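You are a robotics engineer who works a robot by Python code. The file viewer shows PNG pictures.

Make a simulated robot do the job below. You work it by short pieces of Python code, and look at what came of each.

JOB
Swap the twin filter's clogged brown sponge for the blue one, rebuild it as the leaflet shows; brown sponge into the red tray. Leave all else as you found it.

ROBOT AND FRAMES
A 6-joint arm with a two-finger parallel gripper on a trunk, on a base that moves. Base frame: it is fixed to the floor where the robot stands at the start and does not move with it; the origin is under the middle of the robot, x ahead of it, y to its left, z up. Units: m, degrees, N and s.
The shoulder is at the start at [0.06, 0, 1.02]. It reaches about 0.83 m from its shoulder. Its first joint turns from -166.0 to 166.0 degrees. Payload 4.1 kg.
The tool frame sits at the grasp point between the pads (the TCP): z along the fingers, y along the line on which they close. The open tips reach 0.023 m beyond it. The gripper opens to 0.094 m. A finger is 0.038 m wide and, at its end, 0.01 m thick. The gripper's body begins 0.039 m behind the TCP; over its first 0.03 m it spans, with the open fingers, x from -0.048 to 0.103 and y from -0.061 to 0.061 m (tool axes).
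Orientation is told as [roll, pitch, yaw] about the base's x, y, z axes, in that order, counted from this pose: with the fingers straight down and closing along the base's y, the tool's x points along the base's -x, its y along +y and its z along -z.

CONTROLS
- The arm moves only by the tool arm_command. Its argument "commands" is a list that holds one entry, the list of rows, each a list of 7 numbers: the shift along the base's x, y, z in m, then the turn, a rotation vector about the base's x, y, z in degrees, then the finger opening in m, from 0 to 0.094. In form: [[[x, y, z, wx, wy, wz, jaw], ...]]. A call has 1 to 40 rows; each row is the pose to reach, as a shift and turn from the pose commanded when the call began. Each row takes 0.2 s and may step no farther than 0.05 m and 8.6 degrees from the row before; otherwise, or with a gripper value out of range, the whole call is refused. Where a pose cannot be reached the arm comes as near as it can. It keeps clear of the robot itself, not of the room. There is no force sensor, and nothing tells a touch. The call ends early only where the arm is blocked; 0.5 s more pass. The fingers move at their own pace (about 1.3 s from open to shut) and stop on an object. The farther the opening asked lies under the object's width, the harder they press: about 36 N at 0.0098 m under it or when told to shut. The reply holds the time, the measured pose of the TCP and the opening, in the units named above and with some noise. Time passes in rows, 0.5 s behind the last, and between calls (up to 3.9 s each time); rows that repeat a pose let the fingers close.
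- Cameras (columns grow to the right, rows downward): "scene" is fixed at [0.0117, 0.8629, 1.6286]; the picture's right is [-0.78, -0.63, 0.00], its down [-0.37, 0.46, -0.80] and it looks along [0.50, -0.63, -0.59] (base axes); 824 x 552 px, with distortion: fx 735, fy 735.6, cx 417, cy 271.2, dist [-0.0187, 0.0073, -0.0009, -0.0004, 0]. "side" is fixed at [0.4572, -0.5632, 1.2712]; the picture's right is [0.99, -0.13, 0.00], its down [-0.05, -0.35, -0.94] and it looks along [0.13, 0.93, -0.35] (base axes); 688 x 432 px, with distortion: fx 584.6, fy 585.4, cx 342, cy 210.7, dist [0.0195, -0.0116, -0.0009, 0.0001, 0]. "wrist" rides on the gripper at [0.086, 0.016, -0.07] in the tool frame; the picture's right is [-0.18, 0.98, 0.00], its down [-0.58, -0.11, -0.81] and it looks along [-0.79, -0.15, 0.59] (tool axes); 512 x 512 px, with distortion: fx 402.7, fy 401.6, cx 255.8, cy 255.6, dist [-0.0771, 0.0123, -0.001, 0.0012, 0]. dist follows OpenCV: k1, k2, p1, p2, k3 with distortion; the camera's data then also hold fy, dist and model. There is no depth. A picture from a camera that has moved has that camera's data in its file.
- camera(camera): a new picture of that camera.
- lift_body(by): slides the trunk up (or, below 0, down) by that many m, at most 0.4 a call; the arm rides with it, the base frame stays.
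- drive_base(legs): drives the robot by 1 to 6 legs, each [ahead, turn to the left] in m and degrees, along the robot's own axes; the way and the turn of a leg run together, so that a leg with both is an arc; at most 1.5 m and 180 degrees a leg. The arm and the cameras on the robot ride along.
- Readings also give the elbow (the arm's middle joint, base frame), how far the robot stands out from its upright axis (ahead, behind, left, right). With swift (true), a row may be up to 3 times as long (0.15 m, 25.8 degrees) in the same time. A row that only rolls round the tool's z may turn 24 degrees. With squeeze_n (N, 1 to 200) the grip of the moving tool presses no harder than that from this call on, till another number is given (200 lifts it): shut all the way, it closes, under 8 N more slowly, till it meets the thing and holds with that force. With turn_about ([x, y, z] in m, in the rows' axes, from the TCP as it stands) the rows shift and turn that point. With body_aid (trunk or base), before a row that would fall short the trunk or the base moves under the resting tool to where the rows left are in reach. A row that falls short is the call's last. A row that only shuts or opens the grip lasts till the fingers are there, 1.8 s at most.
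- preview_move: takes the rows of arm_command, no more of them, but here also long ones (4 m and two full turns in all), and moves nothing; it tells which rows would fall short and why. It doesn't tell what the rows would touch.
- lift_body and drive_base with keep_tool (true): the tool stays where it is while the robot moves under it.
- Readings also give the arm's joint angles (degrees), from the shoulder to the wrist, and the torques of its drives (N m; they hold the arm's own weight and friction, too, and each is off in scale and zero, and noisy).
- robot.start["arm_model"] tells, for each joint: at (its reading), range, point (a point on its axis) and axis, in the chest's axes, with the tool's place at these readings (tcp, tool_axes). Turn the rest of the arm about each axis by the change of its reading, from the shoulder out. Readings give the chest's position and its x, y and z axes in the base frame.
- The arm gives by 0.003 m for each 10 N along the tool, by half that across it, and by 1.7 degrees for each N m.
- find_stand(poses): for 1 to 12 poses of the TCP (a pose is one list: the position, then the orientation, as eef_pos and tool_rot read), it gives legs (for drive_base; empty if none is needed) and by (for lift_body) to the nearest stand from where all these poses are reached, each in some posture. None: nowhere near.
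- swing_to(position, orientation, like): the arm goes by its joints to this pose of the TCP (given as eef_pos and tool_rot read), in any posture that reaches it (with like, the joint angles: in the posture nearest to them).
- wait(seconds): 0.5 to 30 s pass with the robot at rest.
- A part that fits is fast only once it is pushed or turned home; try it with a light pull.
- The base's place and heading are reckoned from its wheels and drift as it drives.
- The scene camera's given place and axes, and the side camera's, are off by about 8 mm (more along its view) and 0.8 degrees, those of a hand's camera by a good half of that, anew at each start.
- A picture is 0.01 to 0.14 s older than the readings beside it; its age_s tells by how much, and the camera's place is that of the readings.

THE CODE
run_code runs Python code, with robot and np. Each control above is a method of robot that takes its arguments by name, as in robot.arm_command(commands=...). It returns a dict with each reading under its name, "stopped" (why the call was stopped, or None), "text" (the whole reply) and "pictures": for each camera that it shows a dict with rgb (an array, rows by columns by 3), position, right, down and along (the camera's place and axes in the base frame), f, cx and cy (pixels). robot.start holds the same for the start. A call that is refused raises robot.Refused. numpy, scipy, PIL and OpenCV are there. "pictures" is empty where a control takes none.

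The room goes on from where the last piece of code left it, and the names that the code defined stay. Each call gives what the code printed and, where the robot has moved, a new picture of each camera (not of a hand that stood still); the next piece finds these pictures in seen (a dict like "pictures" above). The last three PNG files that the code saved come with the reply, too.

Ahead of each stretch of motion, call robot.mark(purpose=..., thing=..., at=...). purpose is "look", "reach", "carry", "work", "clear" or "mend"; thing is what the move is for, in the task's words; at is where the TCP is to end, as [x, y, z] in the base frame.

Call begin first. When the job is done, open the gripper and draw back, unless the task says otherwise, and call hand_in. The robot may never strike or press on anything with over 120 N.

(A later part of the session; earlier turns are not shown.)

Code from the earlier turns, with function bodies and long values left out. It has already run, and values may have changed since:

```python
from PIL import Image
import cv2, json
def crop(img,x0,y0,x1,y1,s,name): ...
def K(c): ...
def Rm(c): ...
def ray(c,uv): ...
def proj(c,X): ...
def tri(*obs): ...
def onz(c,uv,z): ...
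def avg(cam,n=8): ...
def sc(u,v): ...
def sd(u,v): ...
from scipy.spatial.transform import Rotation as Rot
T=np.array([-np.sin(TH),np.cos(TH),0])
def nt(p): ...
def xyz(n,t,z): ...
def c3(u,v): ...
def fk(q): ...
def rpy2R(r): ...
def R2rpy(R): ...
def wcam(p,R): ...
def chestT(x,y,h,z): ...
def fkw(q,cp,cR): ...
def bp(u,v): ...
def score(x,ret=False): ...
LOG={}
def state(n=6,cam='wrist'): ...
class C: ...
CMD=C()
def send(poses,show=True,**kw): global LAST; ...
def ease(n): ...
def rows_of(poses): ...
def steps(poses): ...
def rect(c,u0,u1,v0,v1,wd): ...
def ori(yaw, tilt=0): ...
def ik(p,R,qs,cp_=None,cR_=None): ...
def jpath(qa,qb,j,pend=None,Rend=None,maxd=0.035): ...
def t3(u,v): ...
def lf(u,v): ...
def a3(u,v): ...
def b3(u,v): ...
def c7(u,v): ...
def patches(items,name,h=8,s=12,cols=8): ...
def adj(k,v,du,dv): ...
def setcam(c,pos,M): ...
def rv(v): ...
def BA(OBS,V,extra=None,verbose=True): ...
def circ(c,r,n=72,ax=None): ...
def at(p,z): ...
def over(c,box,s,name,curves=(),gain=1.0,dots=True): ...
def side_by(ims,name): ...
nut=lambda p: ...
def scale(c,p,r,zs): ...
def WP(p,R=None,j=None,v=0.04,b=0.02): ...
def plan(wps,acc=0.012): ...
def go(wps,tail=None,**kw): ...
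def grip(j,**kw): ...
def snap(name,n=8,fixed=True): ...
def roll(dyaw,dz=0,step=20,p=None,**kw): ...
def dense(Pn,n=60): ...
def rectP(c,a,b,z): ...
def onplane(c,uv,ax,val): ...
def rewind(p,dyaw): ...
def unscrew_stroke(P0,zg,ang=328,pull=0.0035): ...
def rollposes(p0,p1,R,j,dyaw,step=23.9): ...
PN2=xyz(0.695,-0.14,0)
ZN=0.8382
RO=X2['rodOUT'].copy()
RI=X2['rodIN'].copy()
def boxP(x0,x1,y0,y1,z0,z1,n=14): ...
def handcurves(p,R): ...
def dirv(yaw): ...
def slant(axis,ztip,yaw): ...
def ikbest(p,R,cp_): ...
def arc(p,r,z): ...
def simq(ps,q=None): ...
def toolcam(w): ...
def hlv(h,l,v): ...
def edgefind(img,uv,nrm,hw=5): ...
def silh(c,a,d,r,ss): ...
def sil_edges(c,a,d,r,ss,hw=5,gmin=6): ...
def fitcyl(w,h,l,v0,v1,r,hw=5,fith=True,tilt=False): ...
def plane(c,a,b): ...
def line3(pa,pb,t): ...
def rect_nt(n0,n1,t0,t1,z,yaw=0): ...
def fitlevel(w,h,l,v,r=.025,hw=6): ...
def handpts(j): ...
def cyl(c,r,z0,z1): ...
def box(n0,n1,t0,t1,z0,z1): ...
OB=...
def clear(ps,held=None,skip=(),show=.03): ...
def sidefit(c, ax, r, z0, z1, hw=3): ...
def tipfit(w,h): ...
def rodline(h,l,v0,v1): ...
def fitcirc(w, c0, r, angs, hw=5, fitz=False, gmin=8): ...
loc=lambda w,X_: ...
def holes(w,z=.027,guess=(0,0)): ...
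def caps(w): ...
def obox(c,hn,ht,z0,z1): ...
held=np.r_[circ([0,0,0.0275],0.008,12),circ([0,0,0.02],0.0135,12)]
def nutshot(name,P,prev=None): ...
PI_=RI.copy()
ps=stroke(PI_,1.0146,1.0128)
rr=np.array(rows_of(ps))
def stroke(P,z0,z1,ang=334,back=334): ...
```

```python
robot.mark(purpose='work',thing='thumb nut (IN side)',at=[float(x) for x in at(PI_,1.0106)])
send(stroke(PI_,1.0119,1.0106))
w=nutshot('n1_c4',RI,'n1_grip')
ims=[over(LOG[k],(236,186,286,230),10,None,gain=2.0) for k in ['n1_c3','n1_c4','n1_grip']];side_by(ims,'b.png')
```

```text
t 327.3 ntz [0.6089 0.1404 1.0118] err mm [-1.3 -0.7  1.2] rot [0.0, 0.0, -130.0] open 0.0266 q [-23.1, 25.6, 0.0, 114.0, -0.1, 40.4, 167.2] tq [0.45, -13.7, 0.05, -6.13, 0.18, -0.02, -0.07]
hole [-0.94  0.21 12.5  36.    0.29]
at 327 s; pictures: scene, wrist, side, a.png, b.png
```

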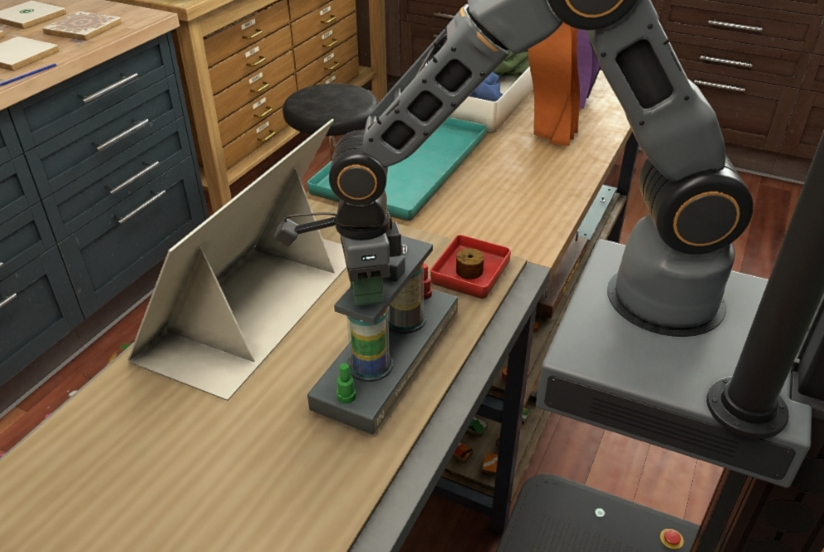

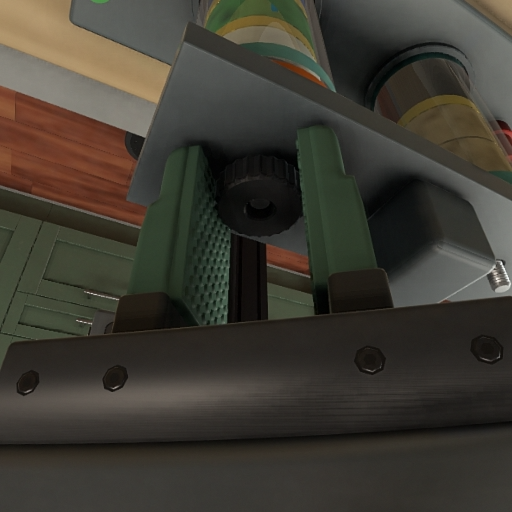

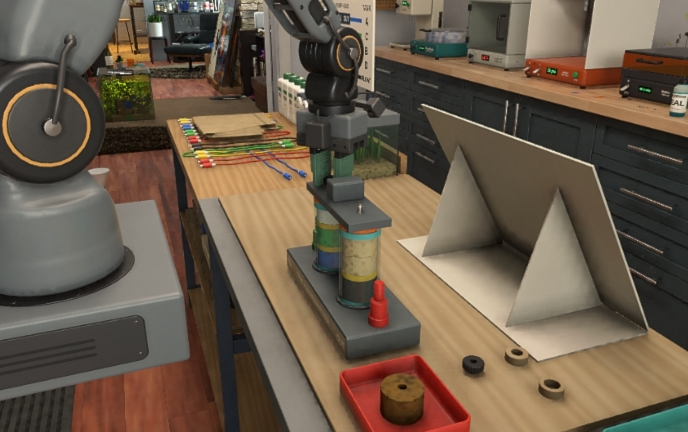

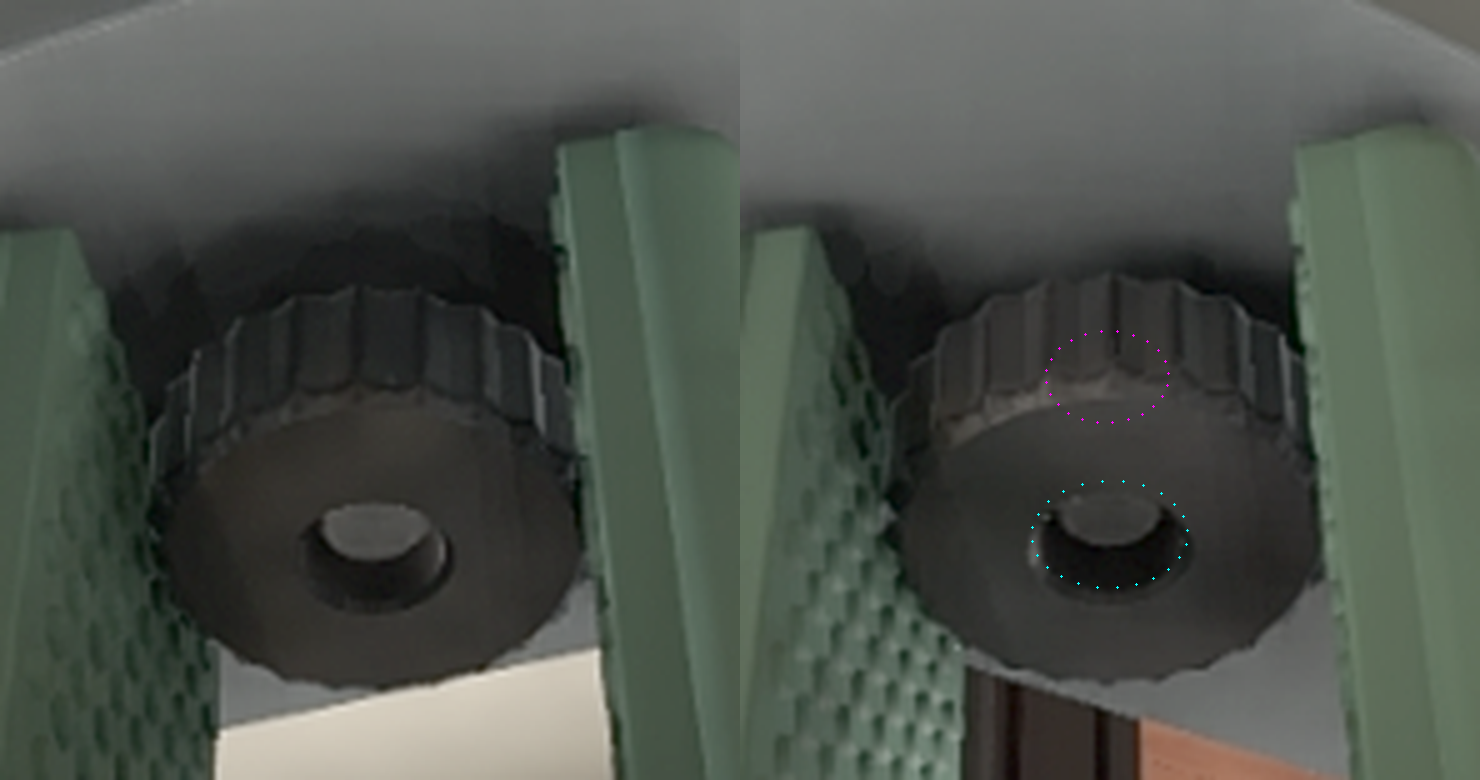

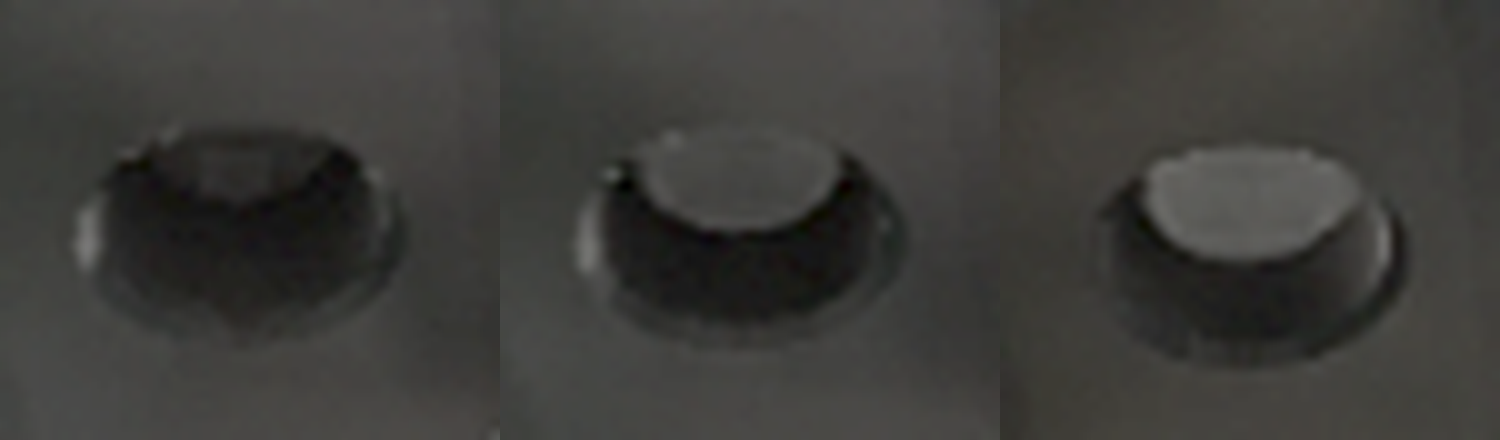

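```python
robot.mark(purpose='work',thing='thumb nut (IN side)',at=[float(x) for x in at(PI_,1.0102)])
r=send(stroke(PI_,1.0107,1.0102,ang=95,back=190))
w=snap('n1_c5');names=['n1_c5'];tot=95
while abs(r['joint torques'][6])<0.2 and tot<150:
    r=roll(-12,step=6);tot+=12;k='n1_c5_%d'%tot;w=snap(k);names.append(k)
print(tot)
side_by([over(LOG[k],(206,140,314,246),3,None,gain=2.0) for k in names[-5:]],'a.png')
side_by([over(LOG[k],(236,186,286,230),10,None,gain=2.0) for k in ['n1_c4',names[-1],'n1_grip']],'b.png')
```

```text
t 332.0 ntz [0.6086 0.1409 1.0113] err mm [-1.7 -0.1  1.1] rot [0.1, -0.1, -35.0] open 0.0268 q [-23.2, 25.6, 0.0, 114.1, 0.0, 40.2, 72.2] tq [0.33, -14.28, -0.29, -6.1, 0.28, -0.29, 0.03]
t 333.2 ntz [0.6087 0.1409 1.0113] err mm [-1.5 -0.1  1.1] rot [0.2, -0.1, -46.9] open 0.0268 q [-23.2, 25.6, 0.0, 114.1, -0.1, 40.1, 84.2] tq [0.35, -15.63, -0.11, -7.02, 0.02, 0.18, 0.12]
t 334.0 ntz [0.6092 0.1421 1.011 ] err mm [-1.1  1.   0.8] rot [0.0, -0.1, -58.7] open 0.0267 q [-23.2, 25.6, 0.0, 114.0, -0.2, 40.3, 96.1] tq [0.16, -15.75, -0.17, -7.36, 0.14, 0.07, 0.16]
t 334.7 ntz [0.6093 0.1422 1.0111] err mm [-0.9  1.2  0.9] rot [0.0, -0.1, -70.6] open 0.0267 q [-23.2, 25.7, 0.0, 113.9, -0.2, 40.5, 108.0] tq [0.37, -15.43, -0.23, -7.39, 0.34, -0.04, 0.24]
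131
at 335 s; pictures: scene, wrist, side, a.png, b.png
```

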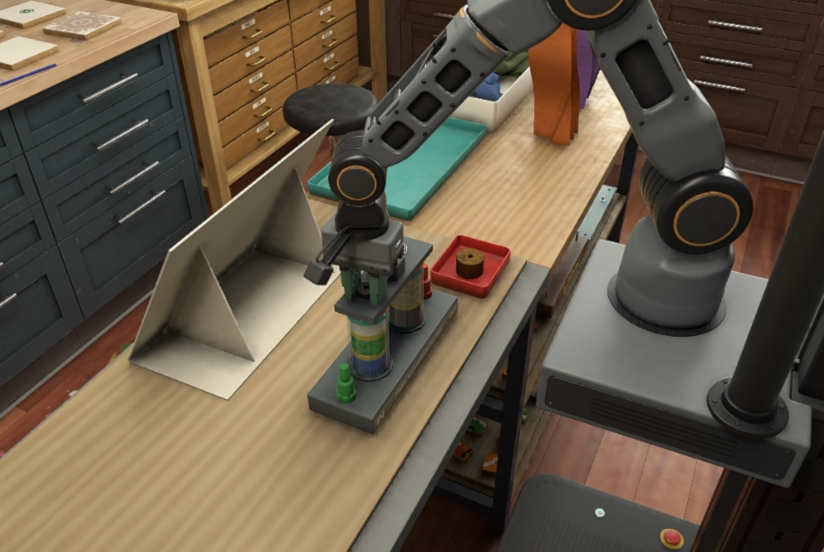

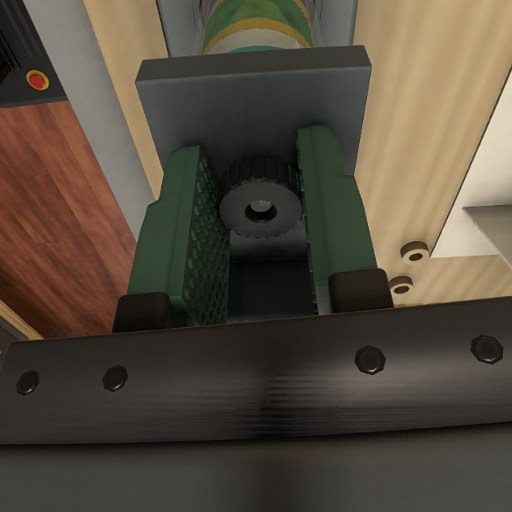

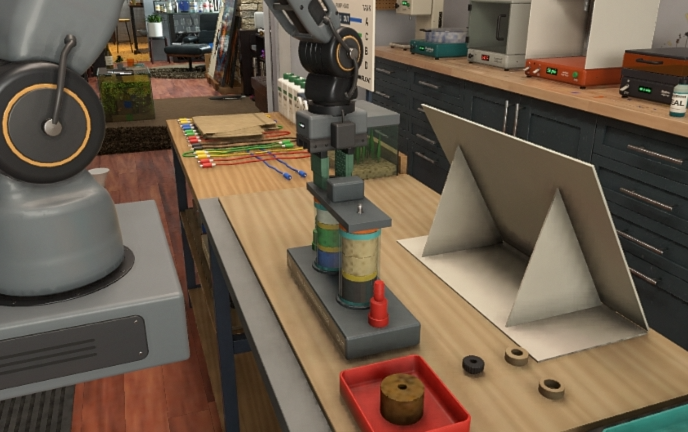

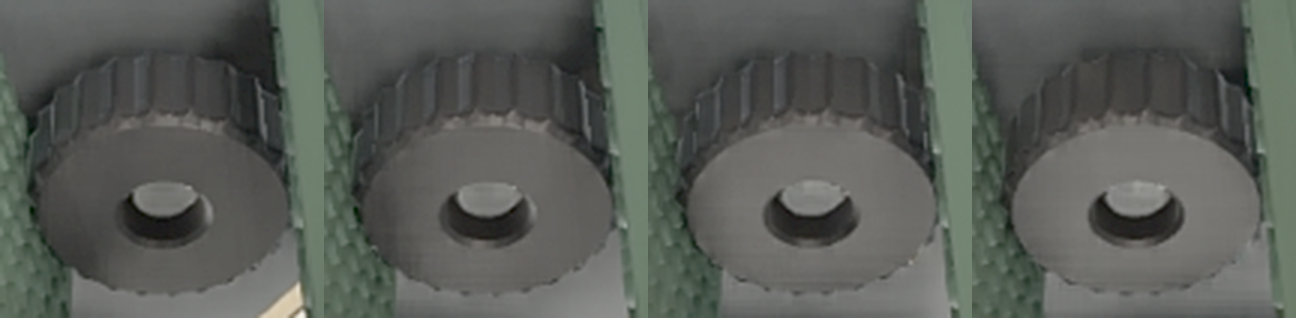

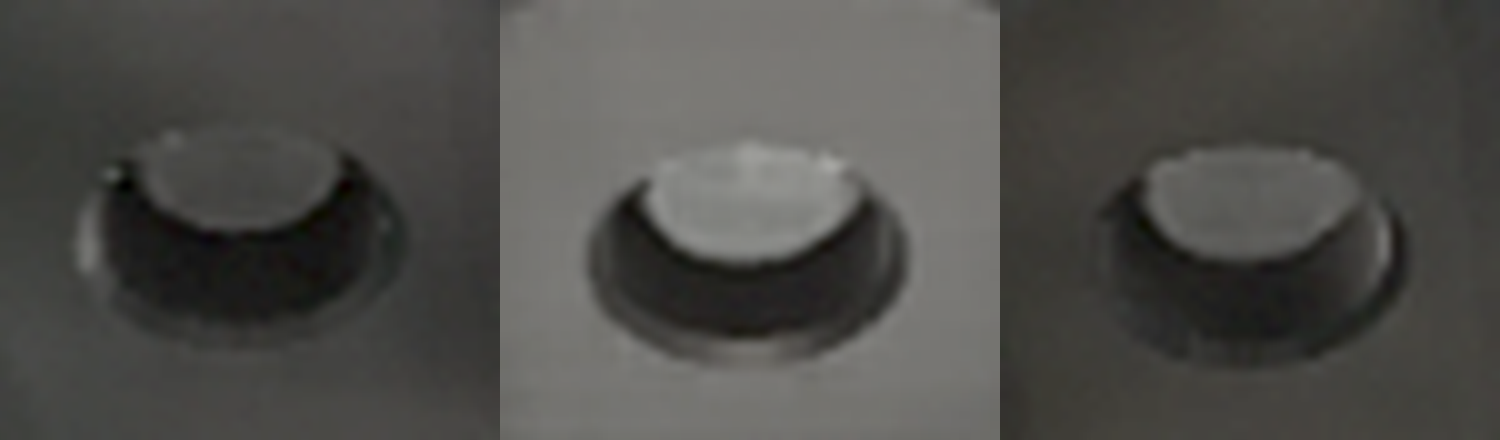

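```python
def unwrap(w,z=0.0165,r=0.0135):
    c=toolcam(w);h=fitcirc(w,(0,0,0.0125),0.00475,np.arange(0,360,10),hw=4,gmin=2)[:2]/1000
    a=np.radians(np.arange(-55,55.01,0.1));rows=[]
    for zz in np.linspace(0.0145,0.021,60):
        uv=proj(c,np.c_[h[0]+r*np.cos(a),h[1]+r*np.sin(a),np.full(len(a),zz)])
        rows.append(cv2.remap(w['rgb'].astype(np.float32),uv[None,:,0].astype(np.float32),uv[None,:,1].astype(np.float32),cv2.INTER_CUBIC)[0])
    A=np.array(rows).mean(2);A=A/A.mean();return np.clip(128+(A-1)*300,0,255)
Image.fromarray(np.vstack([unwrap(LOG[k]) for k in names]).astype(np.uint8)).save('a.png')
Image.fromarray(np.clip(LOG['leaf1']['rgb'],0,255).astype(np.uint8)).resize((1280,1280),Image.LANCZOS).save('b.png')
```

```text
at 335 s; pictures: a.png, b.png
```

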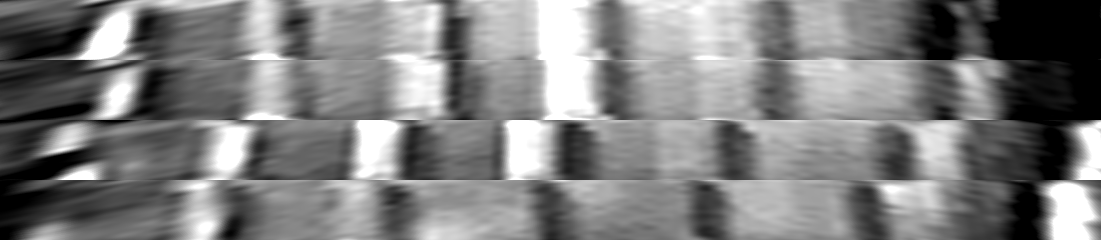

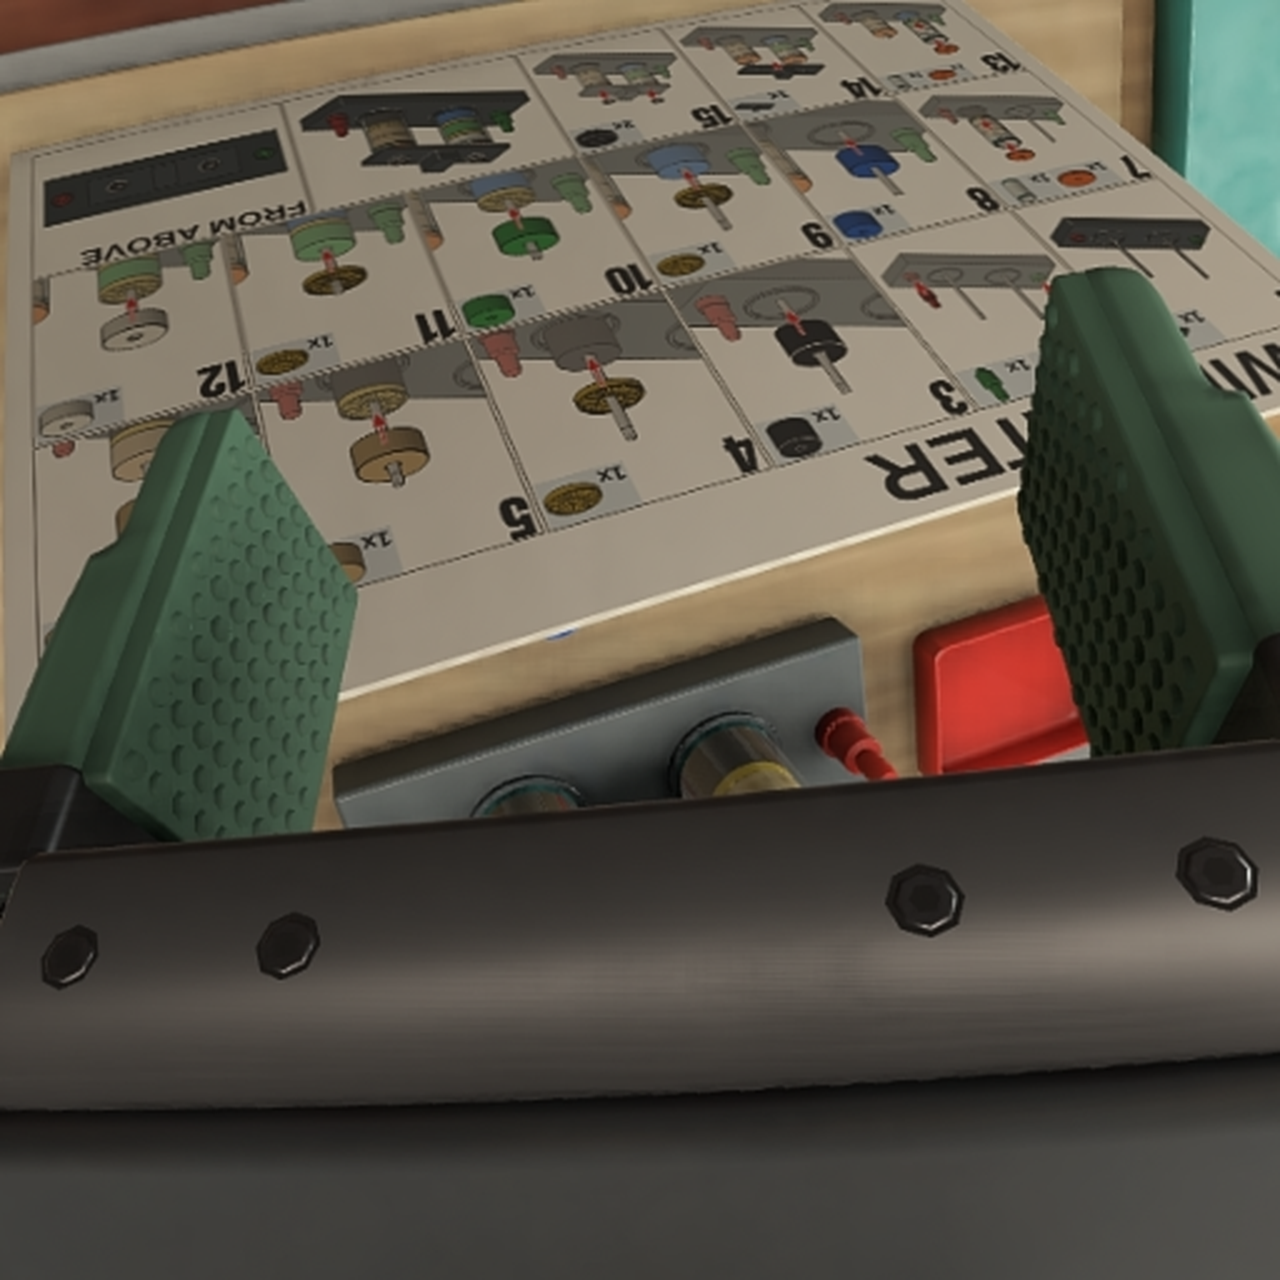

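```python
robot.mark(purpose='work',thing='thumb nut (IN side)',at=[float(x) for x in CMD.p])
for i in range(2):
    r=roll(-10,step=5);tot+=10;k='n1_c5_%d'%tot;w=snap(k);names.append(k)
    if abs(r['joint torques'][6])>0.45: break
Image.fromarray(np.vstack([unwrap(LOG[k]) for k in names]).astype(np.uint8)).save('a.png')
side_by([over(LOG[k],(206,140,314,246),4,None,gain=2.0) for k in names[-3:]],'b.png')
d=np.abs(w['D']['rgb'].astype(float)-LOG['n1_pre2']['D']['rgb']).mean(2)
Image.fromarray(np.clip(d[150:380,270:440]*6,0,255).astype(np.uint8)).resize((680,920)).save('d.png')
```

```text
t 335.4 ntz [0.6095 0.142  1.0111] err mm [-0.8  1.   0.9] rot [0.1, 0.0, -80.6] open 0.0268 q [-23.1, 25.6, 0.0, 114.0, -0.1, 40.3, 117.8] tq [0.95, -15.72, -0.17, -5.69, 0.15, 0.34, 0.3]
t 336.2 ntz [0.6093 0.1415 1.0114] err mm [-0.9  0.5  1.2] rot [0.3, 0.0, -90.9] open 0.0272 q [-23.2, 25.4, 0.0, 114.2, -0.2, 40.1, 128.1] tq [0.28, -15.46, 0.11, -5.19, 0.27, 0.37, 0.25]
at 336 s; pictures: scene, wrist, side, a.png, b.png, d.png
```

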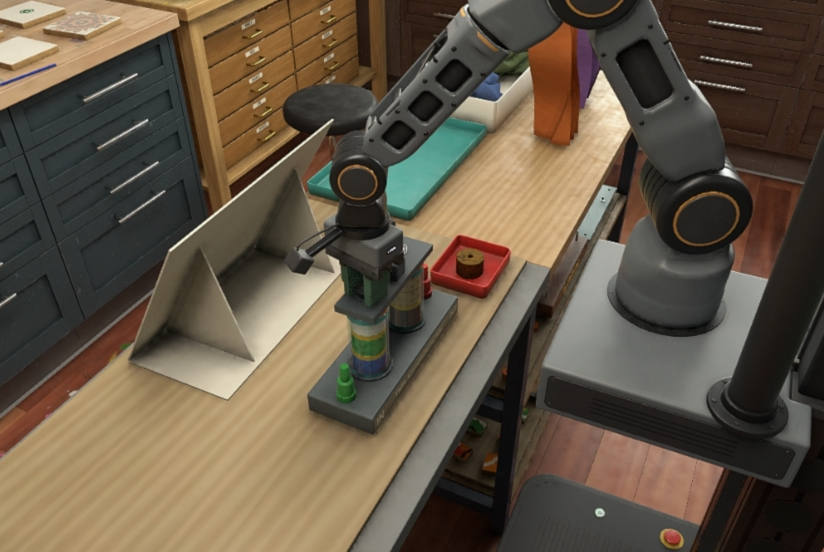

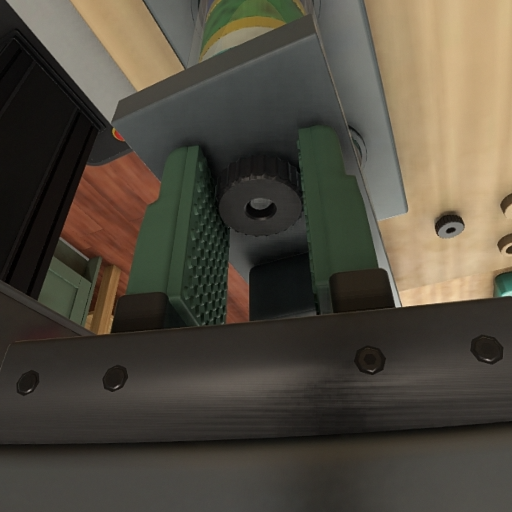

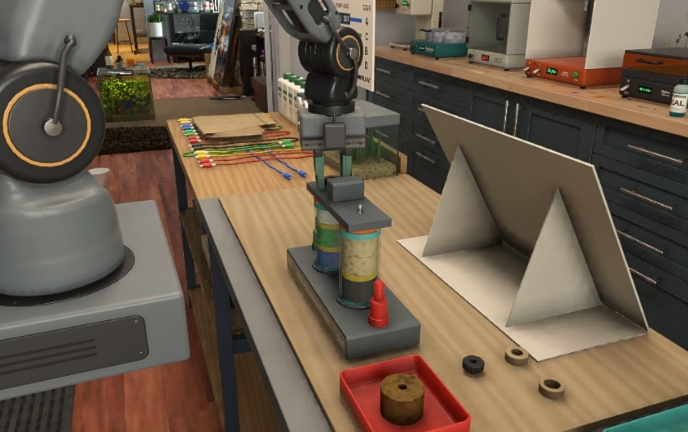

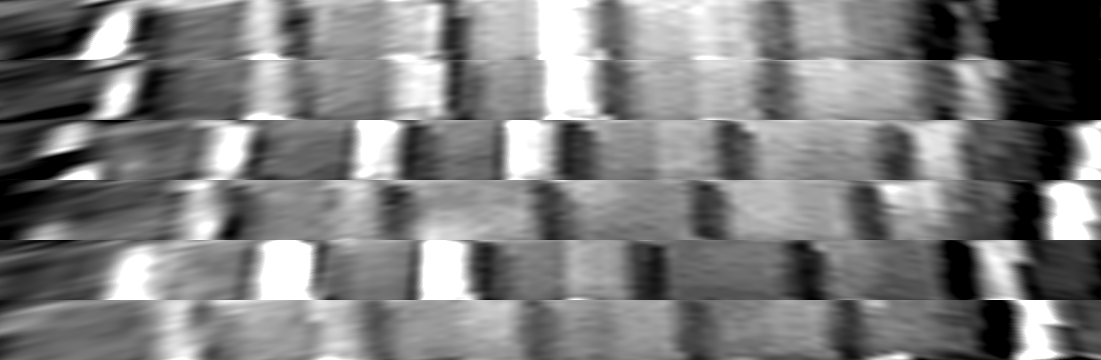

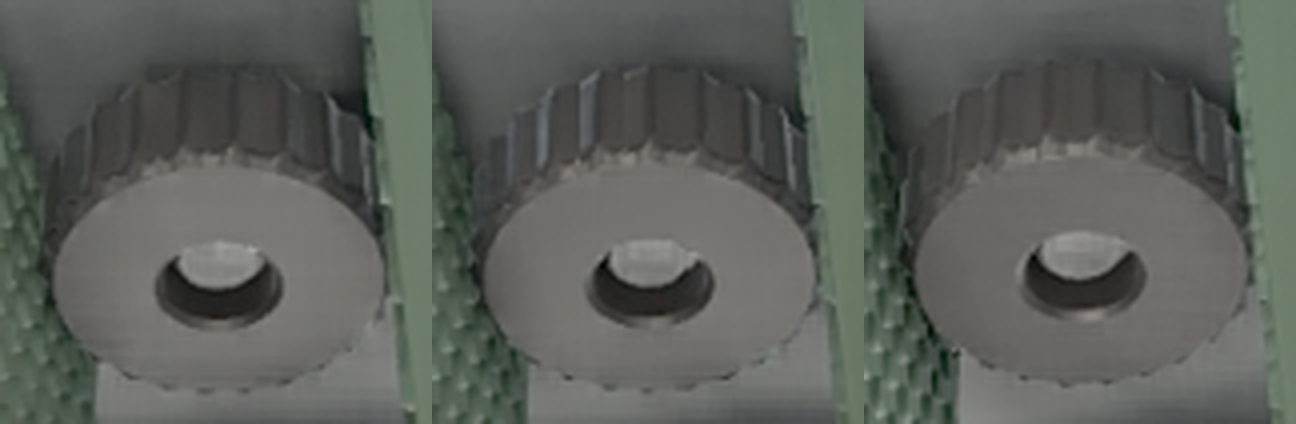

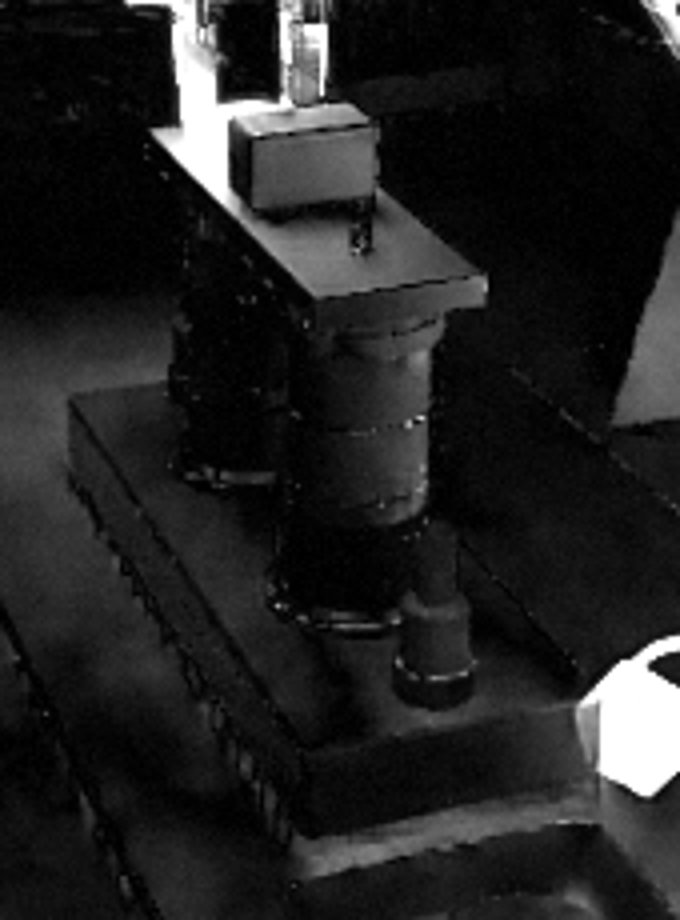

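```python
ks=['n1_pre','n1_grip','n1_pull','n1_t60','n1_t200']
Image.fromarray(np.vstack([unwrap(LOG[k]) for k in ks+[names[-1]]]).astype(np.uint8)).save('a.png')
for k in ks+['n2_pre']+names:
    W=LOG[k];print(k,Rot.from_matrix(W['meas'][1]@ori(0).T).as_euler('xyz',degrees=True).round(1),Rot.from_matrix(W['cmd'][1]@ori(0).T).as_euler('xyz',degrees=True).round(1)[2])
side_by([over(LOG[k],(206,140,314,246),4,None,gain=2.0) for k in ['n1_grip','n1_t60',names[-1]]],'b.png')
```

```text
n1_pre [-0.1 -0.1 -9.9] -10.0
n1_grip [-0.1 -0.1 -9.9] -10.0
n1_pull [ -0.2   0.  -10. ] -10.0
n1_t60 [-0.   0.1 50.1] 50.0
n1_t200 [   0.1    0.1 -169.9] -170.0
n2_pre [   0.2    0.1 -158.1] -158.0
n1_c5 [  0.1  -0.1 -49. ] -49.0
n1_c5_107 [  0.2  -0.  -60.9] -61.0
n1_c5_119 [  0.   -0.1 -72.7] -73.0
n1_c5_131 [  0.   -0.1 -84.6] -85.0
n1_c5_141 [  0.1   0.  -94.6] -95.0
n1_c5_151 [   0.3    0.1 -104.9] -105.0
at 336 s; pictures: a.png, b.png
```

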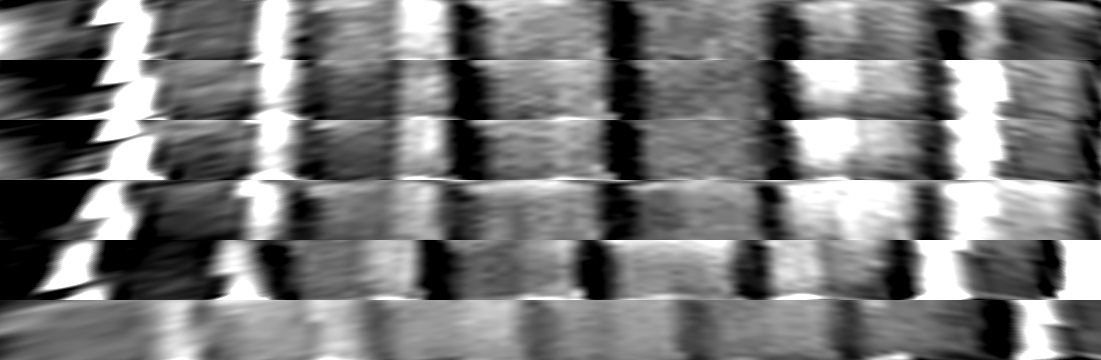

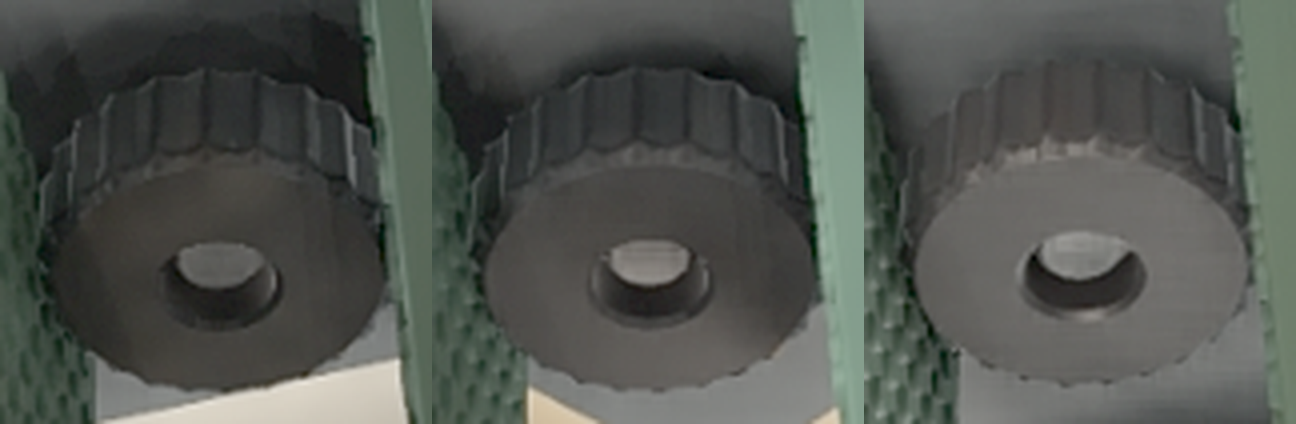

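```python
robot.mark(purpose='work',thing='thumb nut (IN side)',at=[float(x) for x in at(PI_,1.0137)])
r=send([(at(PI_,1.012),CMD.R,0.0),(at(PI_,1.0137),CMD.R,0.0)])
assert r['eef_pos'][2]<1.0128
OB.pop('nut1',None);OB['nutI']=cyl(RI,0.0138,0.984,0.999)
wps=[WP(at(RI,1.058),b=0.02),WP(xyz(0.645,-0.04,1.066),ori(-50),0.044,b=0.05),WP(at(PN2,0.95),ori(-10),b=0.05),WP(at(PN2,0.865),ori(0),v=0.03),WP(at(PN2,ZN)-0.0006*T,v=0.012)]
j0=CMD.j;CMD.j=0.038;pp=plan(wps);clear(pp,show=0.05);CMD.j=j0
```

```text
t 336.7 ntz [0.6093 0.1415 1.0114] err mm [-0.9  0.5 -2.3] rot [0.2, 0.0, -90.9] open 0.0268 q [-23.2, 25.4, 0.0, 114.2, -0.2, 40.2, 128.2] tq [0.41, -18.86, -0.04, -7.37, 0.22, 0.56, 0.1]
rows 21 min [-23.  18.   0.  93.  -0.  29. -14.] max [ 14.  58.   0. 115.   0.  48. 128.] step [ 3.5  4.4  0.   3.   0.2  3.4 10.9]
{'table': (0.003, 20), 'base': (0.033, 20), 'rodO': (0.042, 5), 'rodI': (0.016, 0), 'red': (0.049, 19), 'nut2': (0.008, 20), 'bridge': (0.018, 0), 'handle': (0.017, 0), 'nutI': (0.006, 0)}
at 337 s; pictures: scene, wrist, side
```

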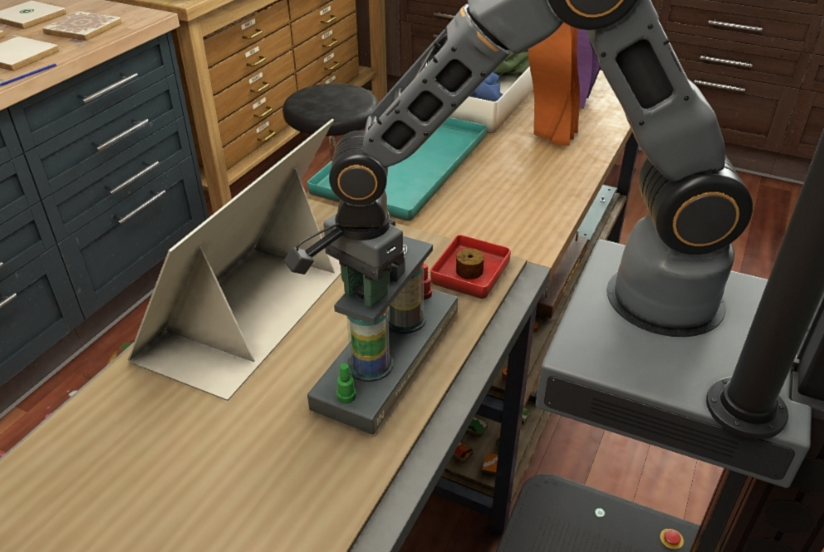

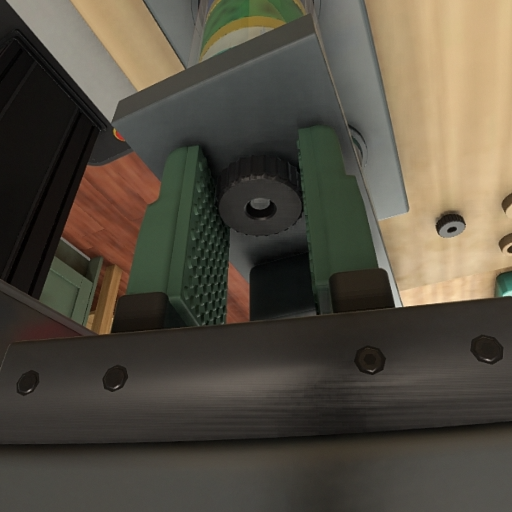

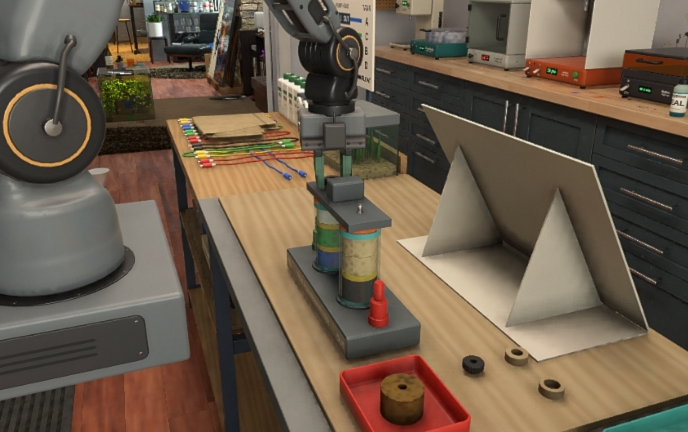

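```python
robot.mark(purpose='clear',thing='thumb nut (IN side)',at=[float(x) for x in at(RI,1.058)])
grip(0.038)
robot.mark(purpose='reach',thing='thumb nut (OUT side)',at=[float(x) for x in wps[-1]['p']])
go(wps)
w=snap('n2_pre2')
print(fitcirc(w,(0,0,0.0123),0.00475,np.arange(0,360,10),hw=4,gmin=2),fitcirc(w,(0,0,0.0123),0.0133,np.arange(120,241,4),hw=6,gmin=4))
side_by([over(LOG['n2_down'],(128,80,384,336),3,None,gain=1.5),over(w,(128,80,384,336),3,None,gain=1.5)],'a.png')
over(w['S'],(310,220,470,400),6,'s.png')
```

```text
t 338.1 ntz [0.6091 0.1406 1.0141] err mm [-1.1 -0.4  0.4] rot [0.2, 0.0, -90.9] open 0.0379 q [-23.2, 25.1, 0.0, 114.1, -0.2, 40.6, 128.3] tq [0.34, -13.98, -0.11, -6.37, 0.03, -0.08, 0.01]
t 342.8 ntz [ 0.6957 -0.1407  0.8393] err mm [ 0.7 -0.1  1.1] rot [-0.1, 0.1, 13.7] open 0.0441 q [14.4, 57.8, 0.0, 92.6, -0.1, 29.6, -14.1] tq [0.3, -19.29, -0.14, -4.59, 0.04, -0.03, -0.04]
[ 0.02  0.02 12.3  36.    0.12] [ 1.    0.06 12.3  31.    0.11]
at 343 s; pictures: scene, wrist, side, a.png, s.png
```

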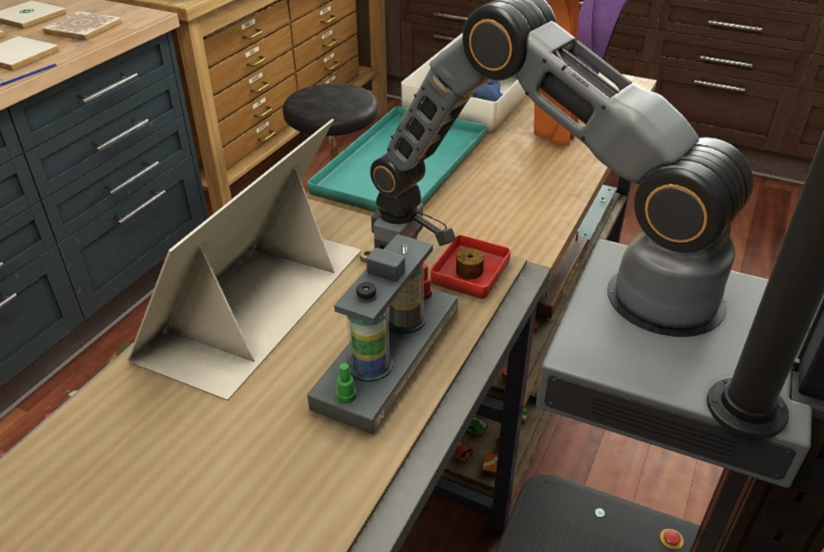

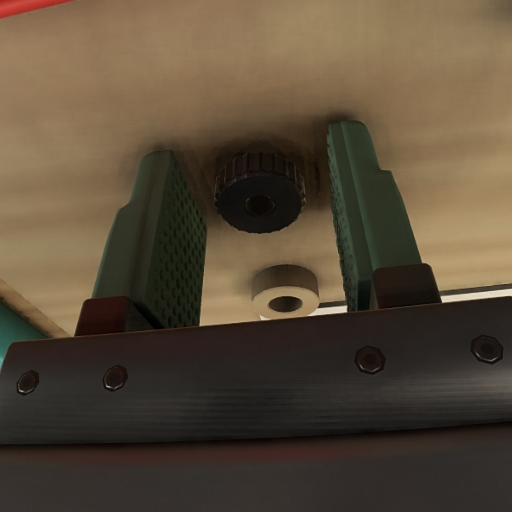

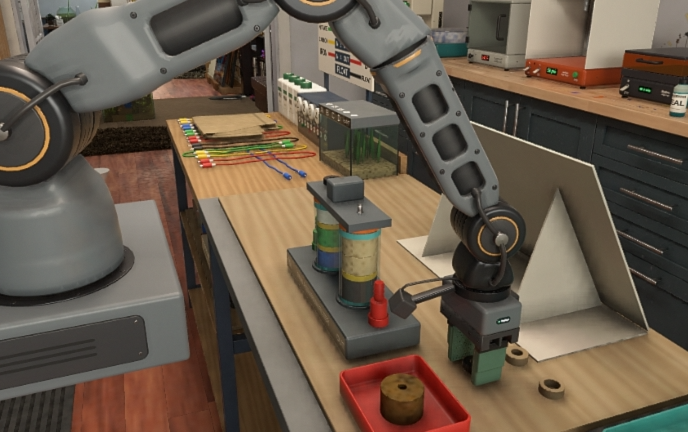

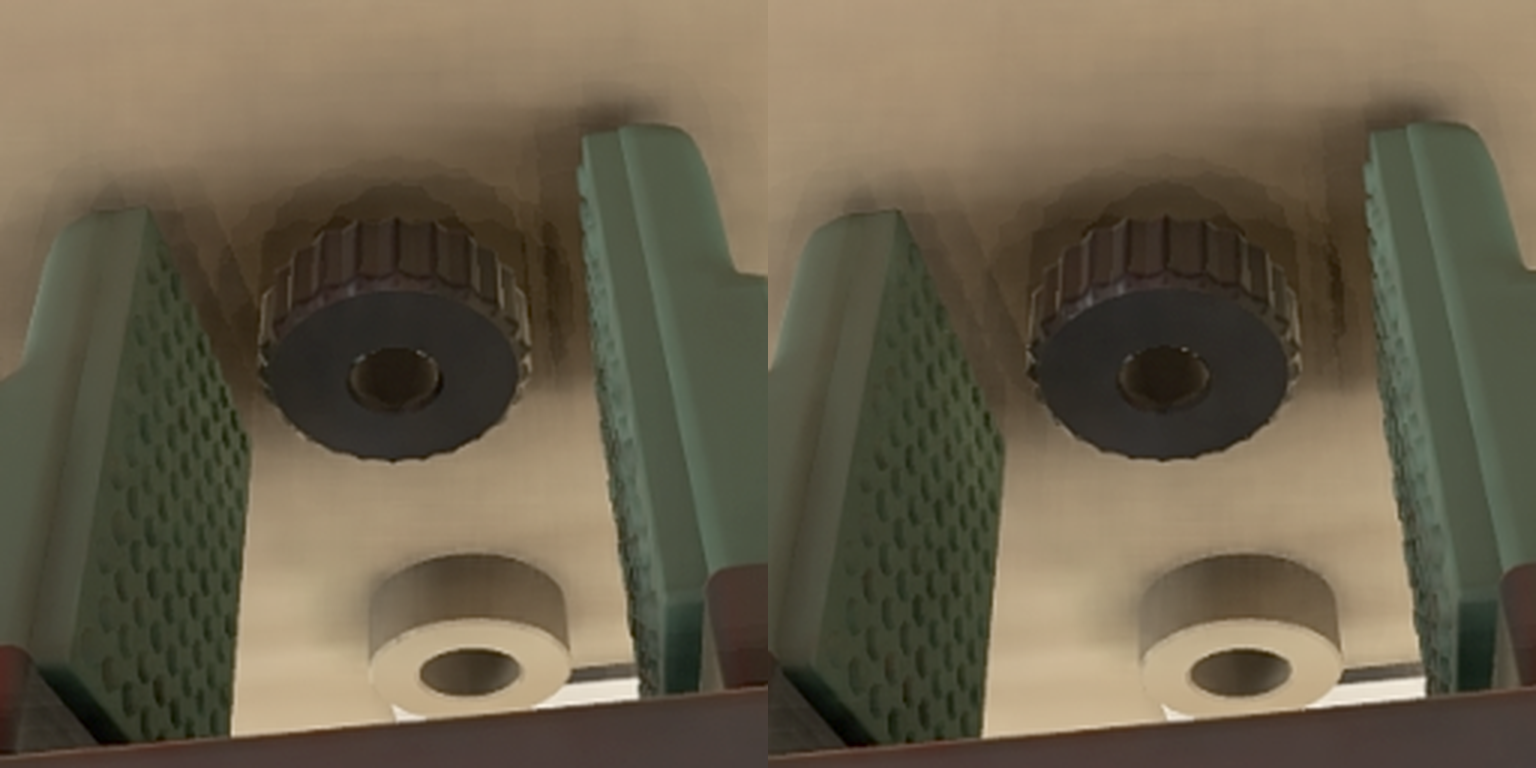

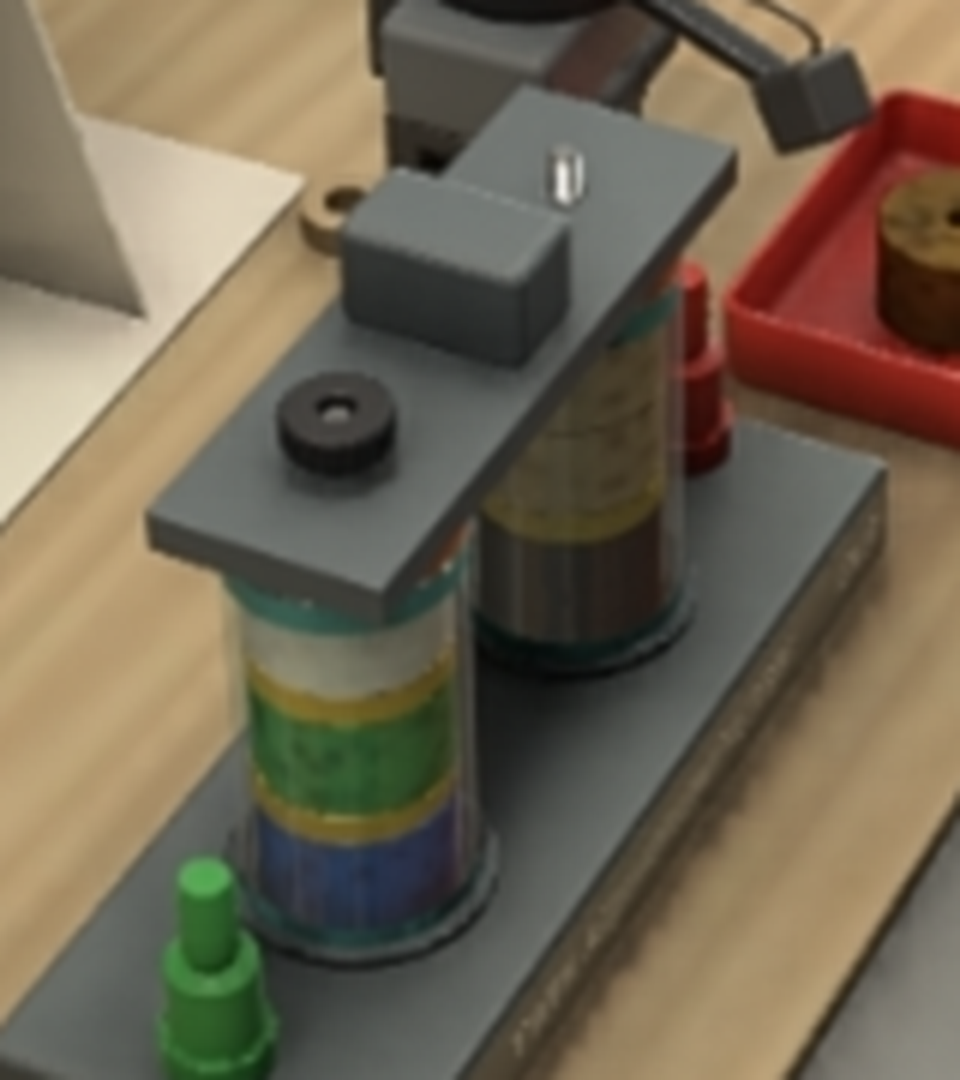

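```python
wps=[WP(at(CMD.p,0.90),ori(8),b=0.03),WP(xyz(0.675,-0.125,1.0),ori(65),b=0.04),WP(xyz(0.645,-0.06,1.06),ori(115),b=0.04),WP(at(RO,1.06),ori(162),b=0.02),WP(at(RO,1.029),ori(174),v=0.015)]
j0=CMD.j;CMD.j=0.0266;pp=plan(wps);clear(pp,held,skip=('nut2',),show=0.07);CMD.j=j0
```

```text
rows 26 min [  -7.   15.    0.   93.   -0.   30. -167.] max [ 14.  58.   0. 121.   0.  47. -14.] step [2.1 4.4 0.  2.  0.1 2.4 7.5]
{'table': (0.01, 0), 'base': (0.042, 0), 'OUT': (0.028, 25), 'rodO': (0.006, 25), 'red': (0.052, 0), 'tray': (0.053, 1), 'leaflet': (0.067, 2), 'bridge': (0.017, 25), 'handle': (0.013, 24)}
at 343 s; pictures: none, as the robot has not moved
```

```python
robot.mark(purpose='reach',thing='thumb nut (OUT side)',at=[float(x) for x in CMD.p])
r=grip(0.0,squeeze_n=22)
assert 0.024<r['opening']<0.029
robot.mark(purpose='carry',thing='thumb nut (OUT side)',at=[float(x) for x in at(RO,1.029)])
go(wps)
w=snap('n2_above')
print(fitcirc(w,(0,0,0.0123),0.00475,np.arange(0,360,10),hw=4,gmin=2))
a=over(w,(176,80,344,256),5,None,[circ(RO,0.004,24),circ(at(RO,0.984),0.004,24),circ(at(RO,CMD.p[2]-0.0123),0.00475,24)],gain=1.7)
b=over(w,(176,80,344,256),5,None,gain=1.7)
side_by([a,b],'a.png')
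line=np.array([at(RO,z) for z in np.linspace(0.984,1.06,20)])
side_by([over(w['D'],(330,160,390,220),12,None,[line,circ(at(RO,1.0015),0.008,24),circ(at(RO,1.006),0.0135,36)],gain=1.5),over(w['S'],(374,210,434,270),12,None,[line],gain=1.5)],'d.png')
```

```text
t 343.9 ntz [ 0.6955 -0.1406  0.8389] err mm [ 0.5 -0.   0.7] rot [0.0, 0.2, 13.9] open 0.0266 q [14.4, 57.9, 0.0, 92.6, -0.1, 29.6, -14.2] tq [0.15, -18.8, 0.13, -4.93, 0.05, 0.03, 0.0]
t 349.4 ntz [0.6058 0.0252 1.0296] err mm [-1.  -0.1  0.6] rot [0.3, -0.1, -172.2] open 0.0265 q [-7.2, 18.6, 0.0, 121.0, -0.3, 40.6, -166.4] tq [0.05, -12.98, -0.08, -5.68, -0.07, -0.08, 0.0]
[ 0.02 -0.46 12.3  36.    0.2 ]
at 349 s; pictures: scene, wrist, side, a.png, d.png
```

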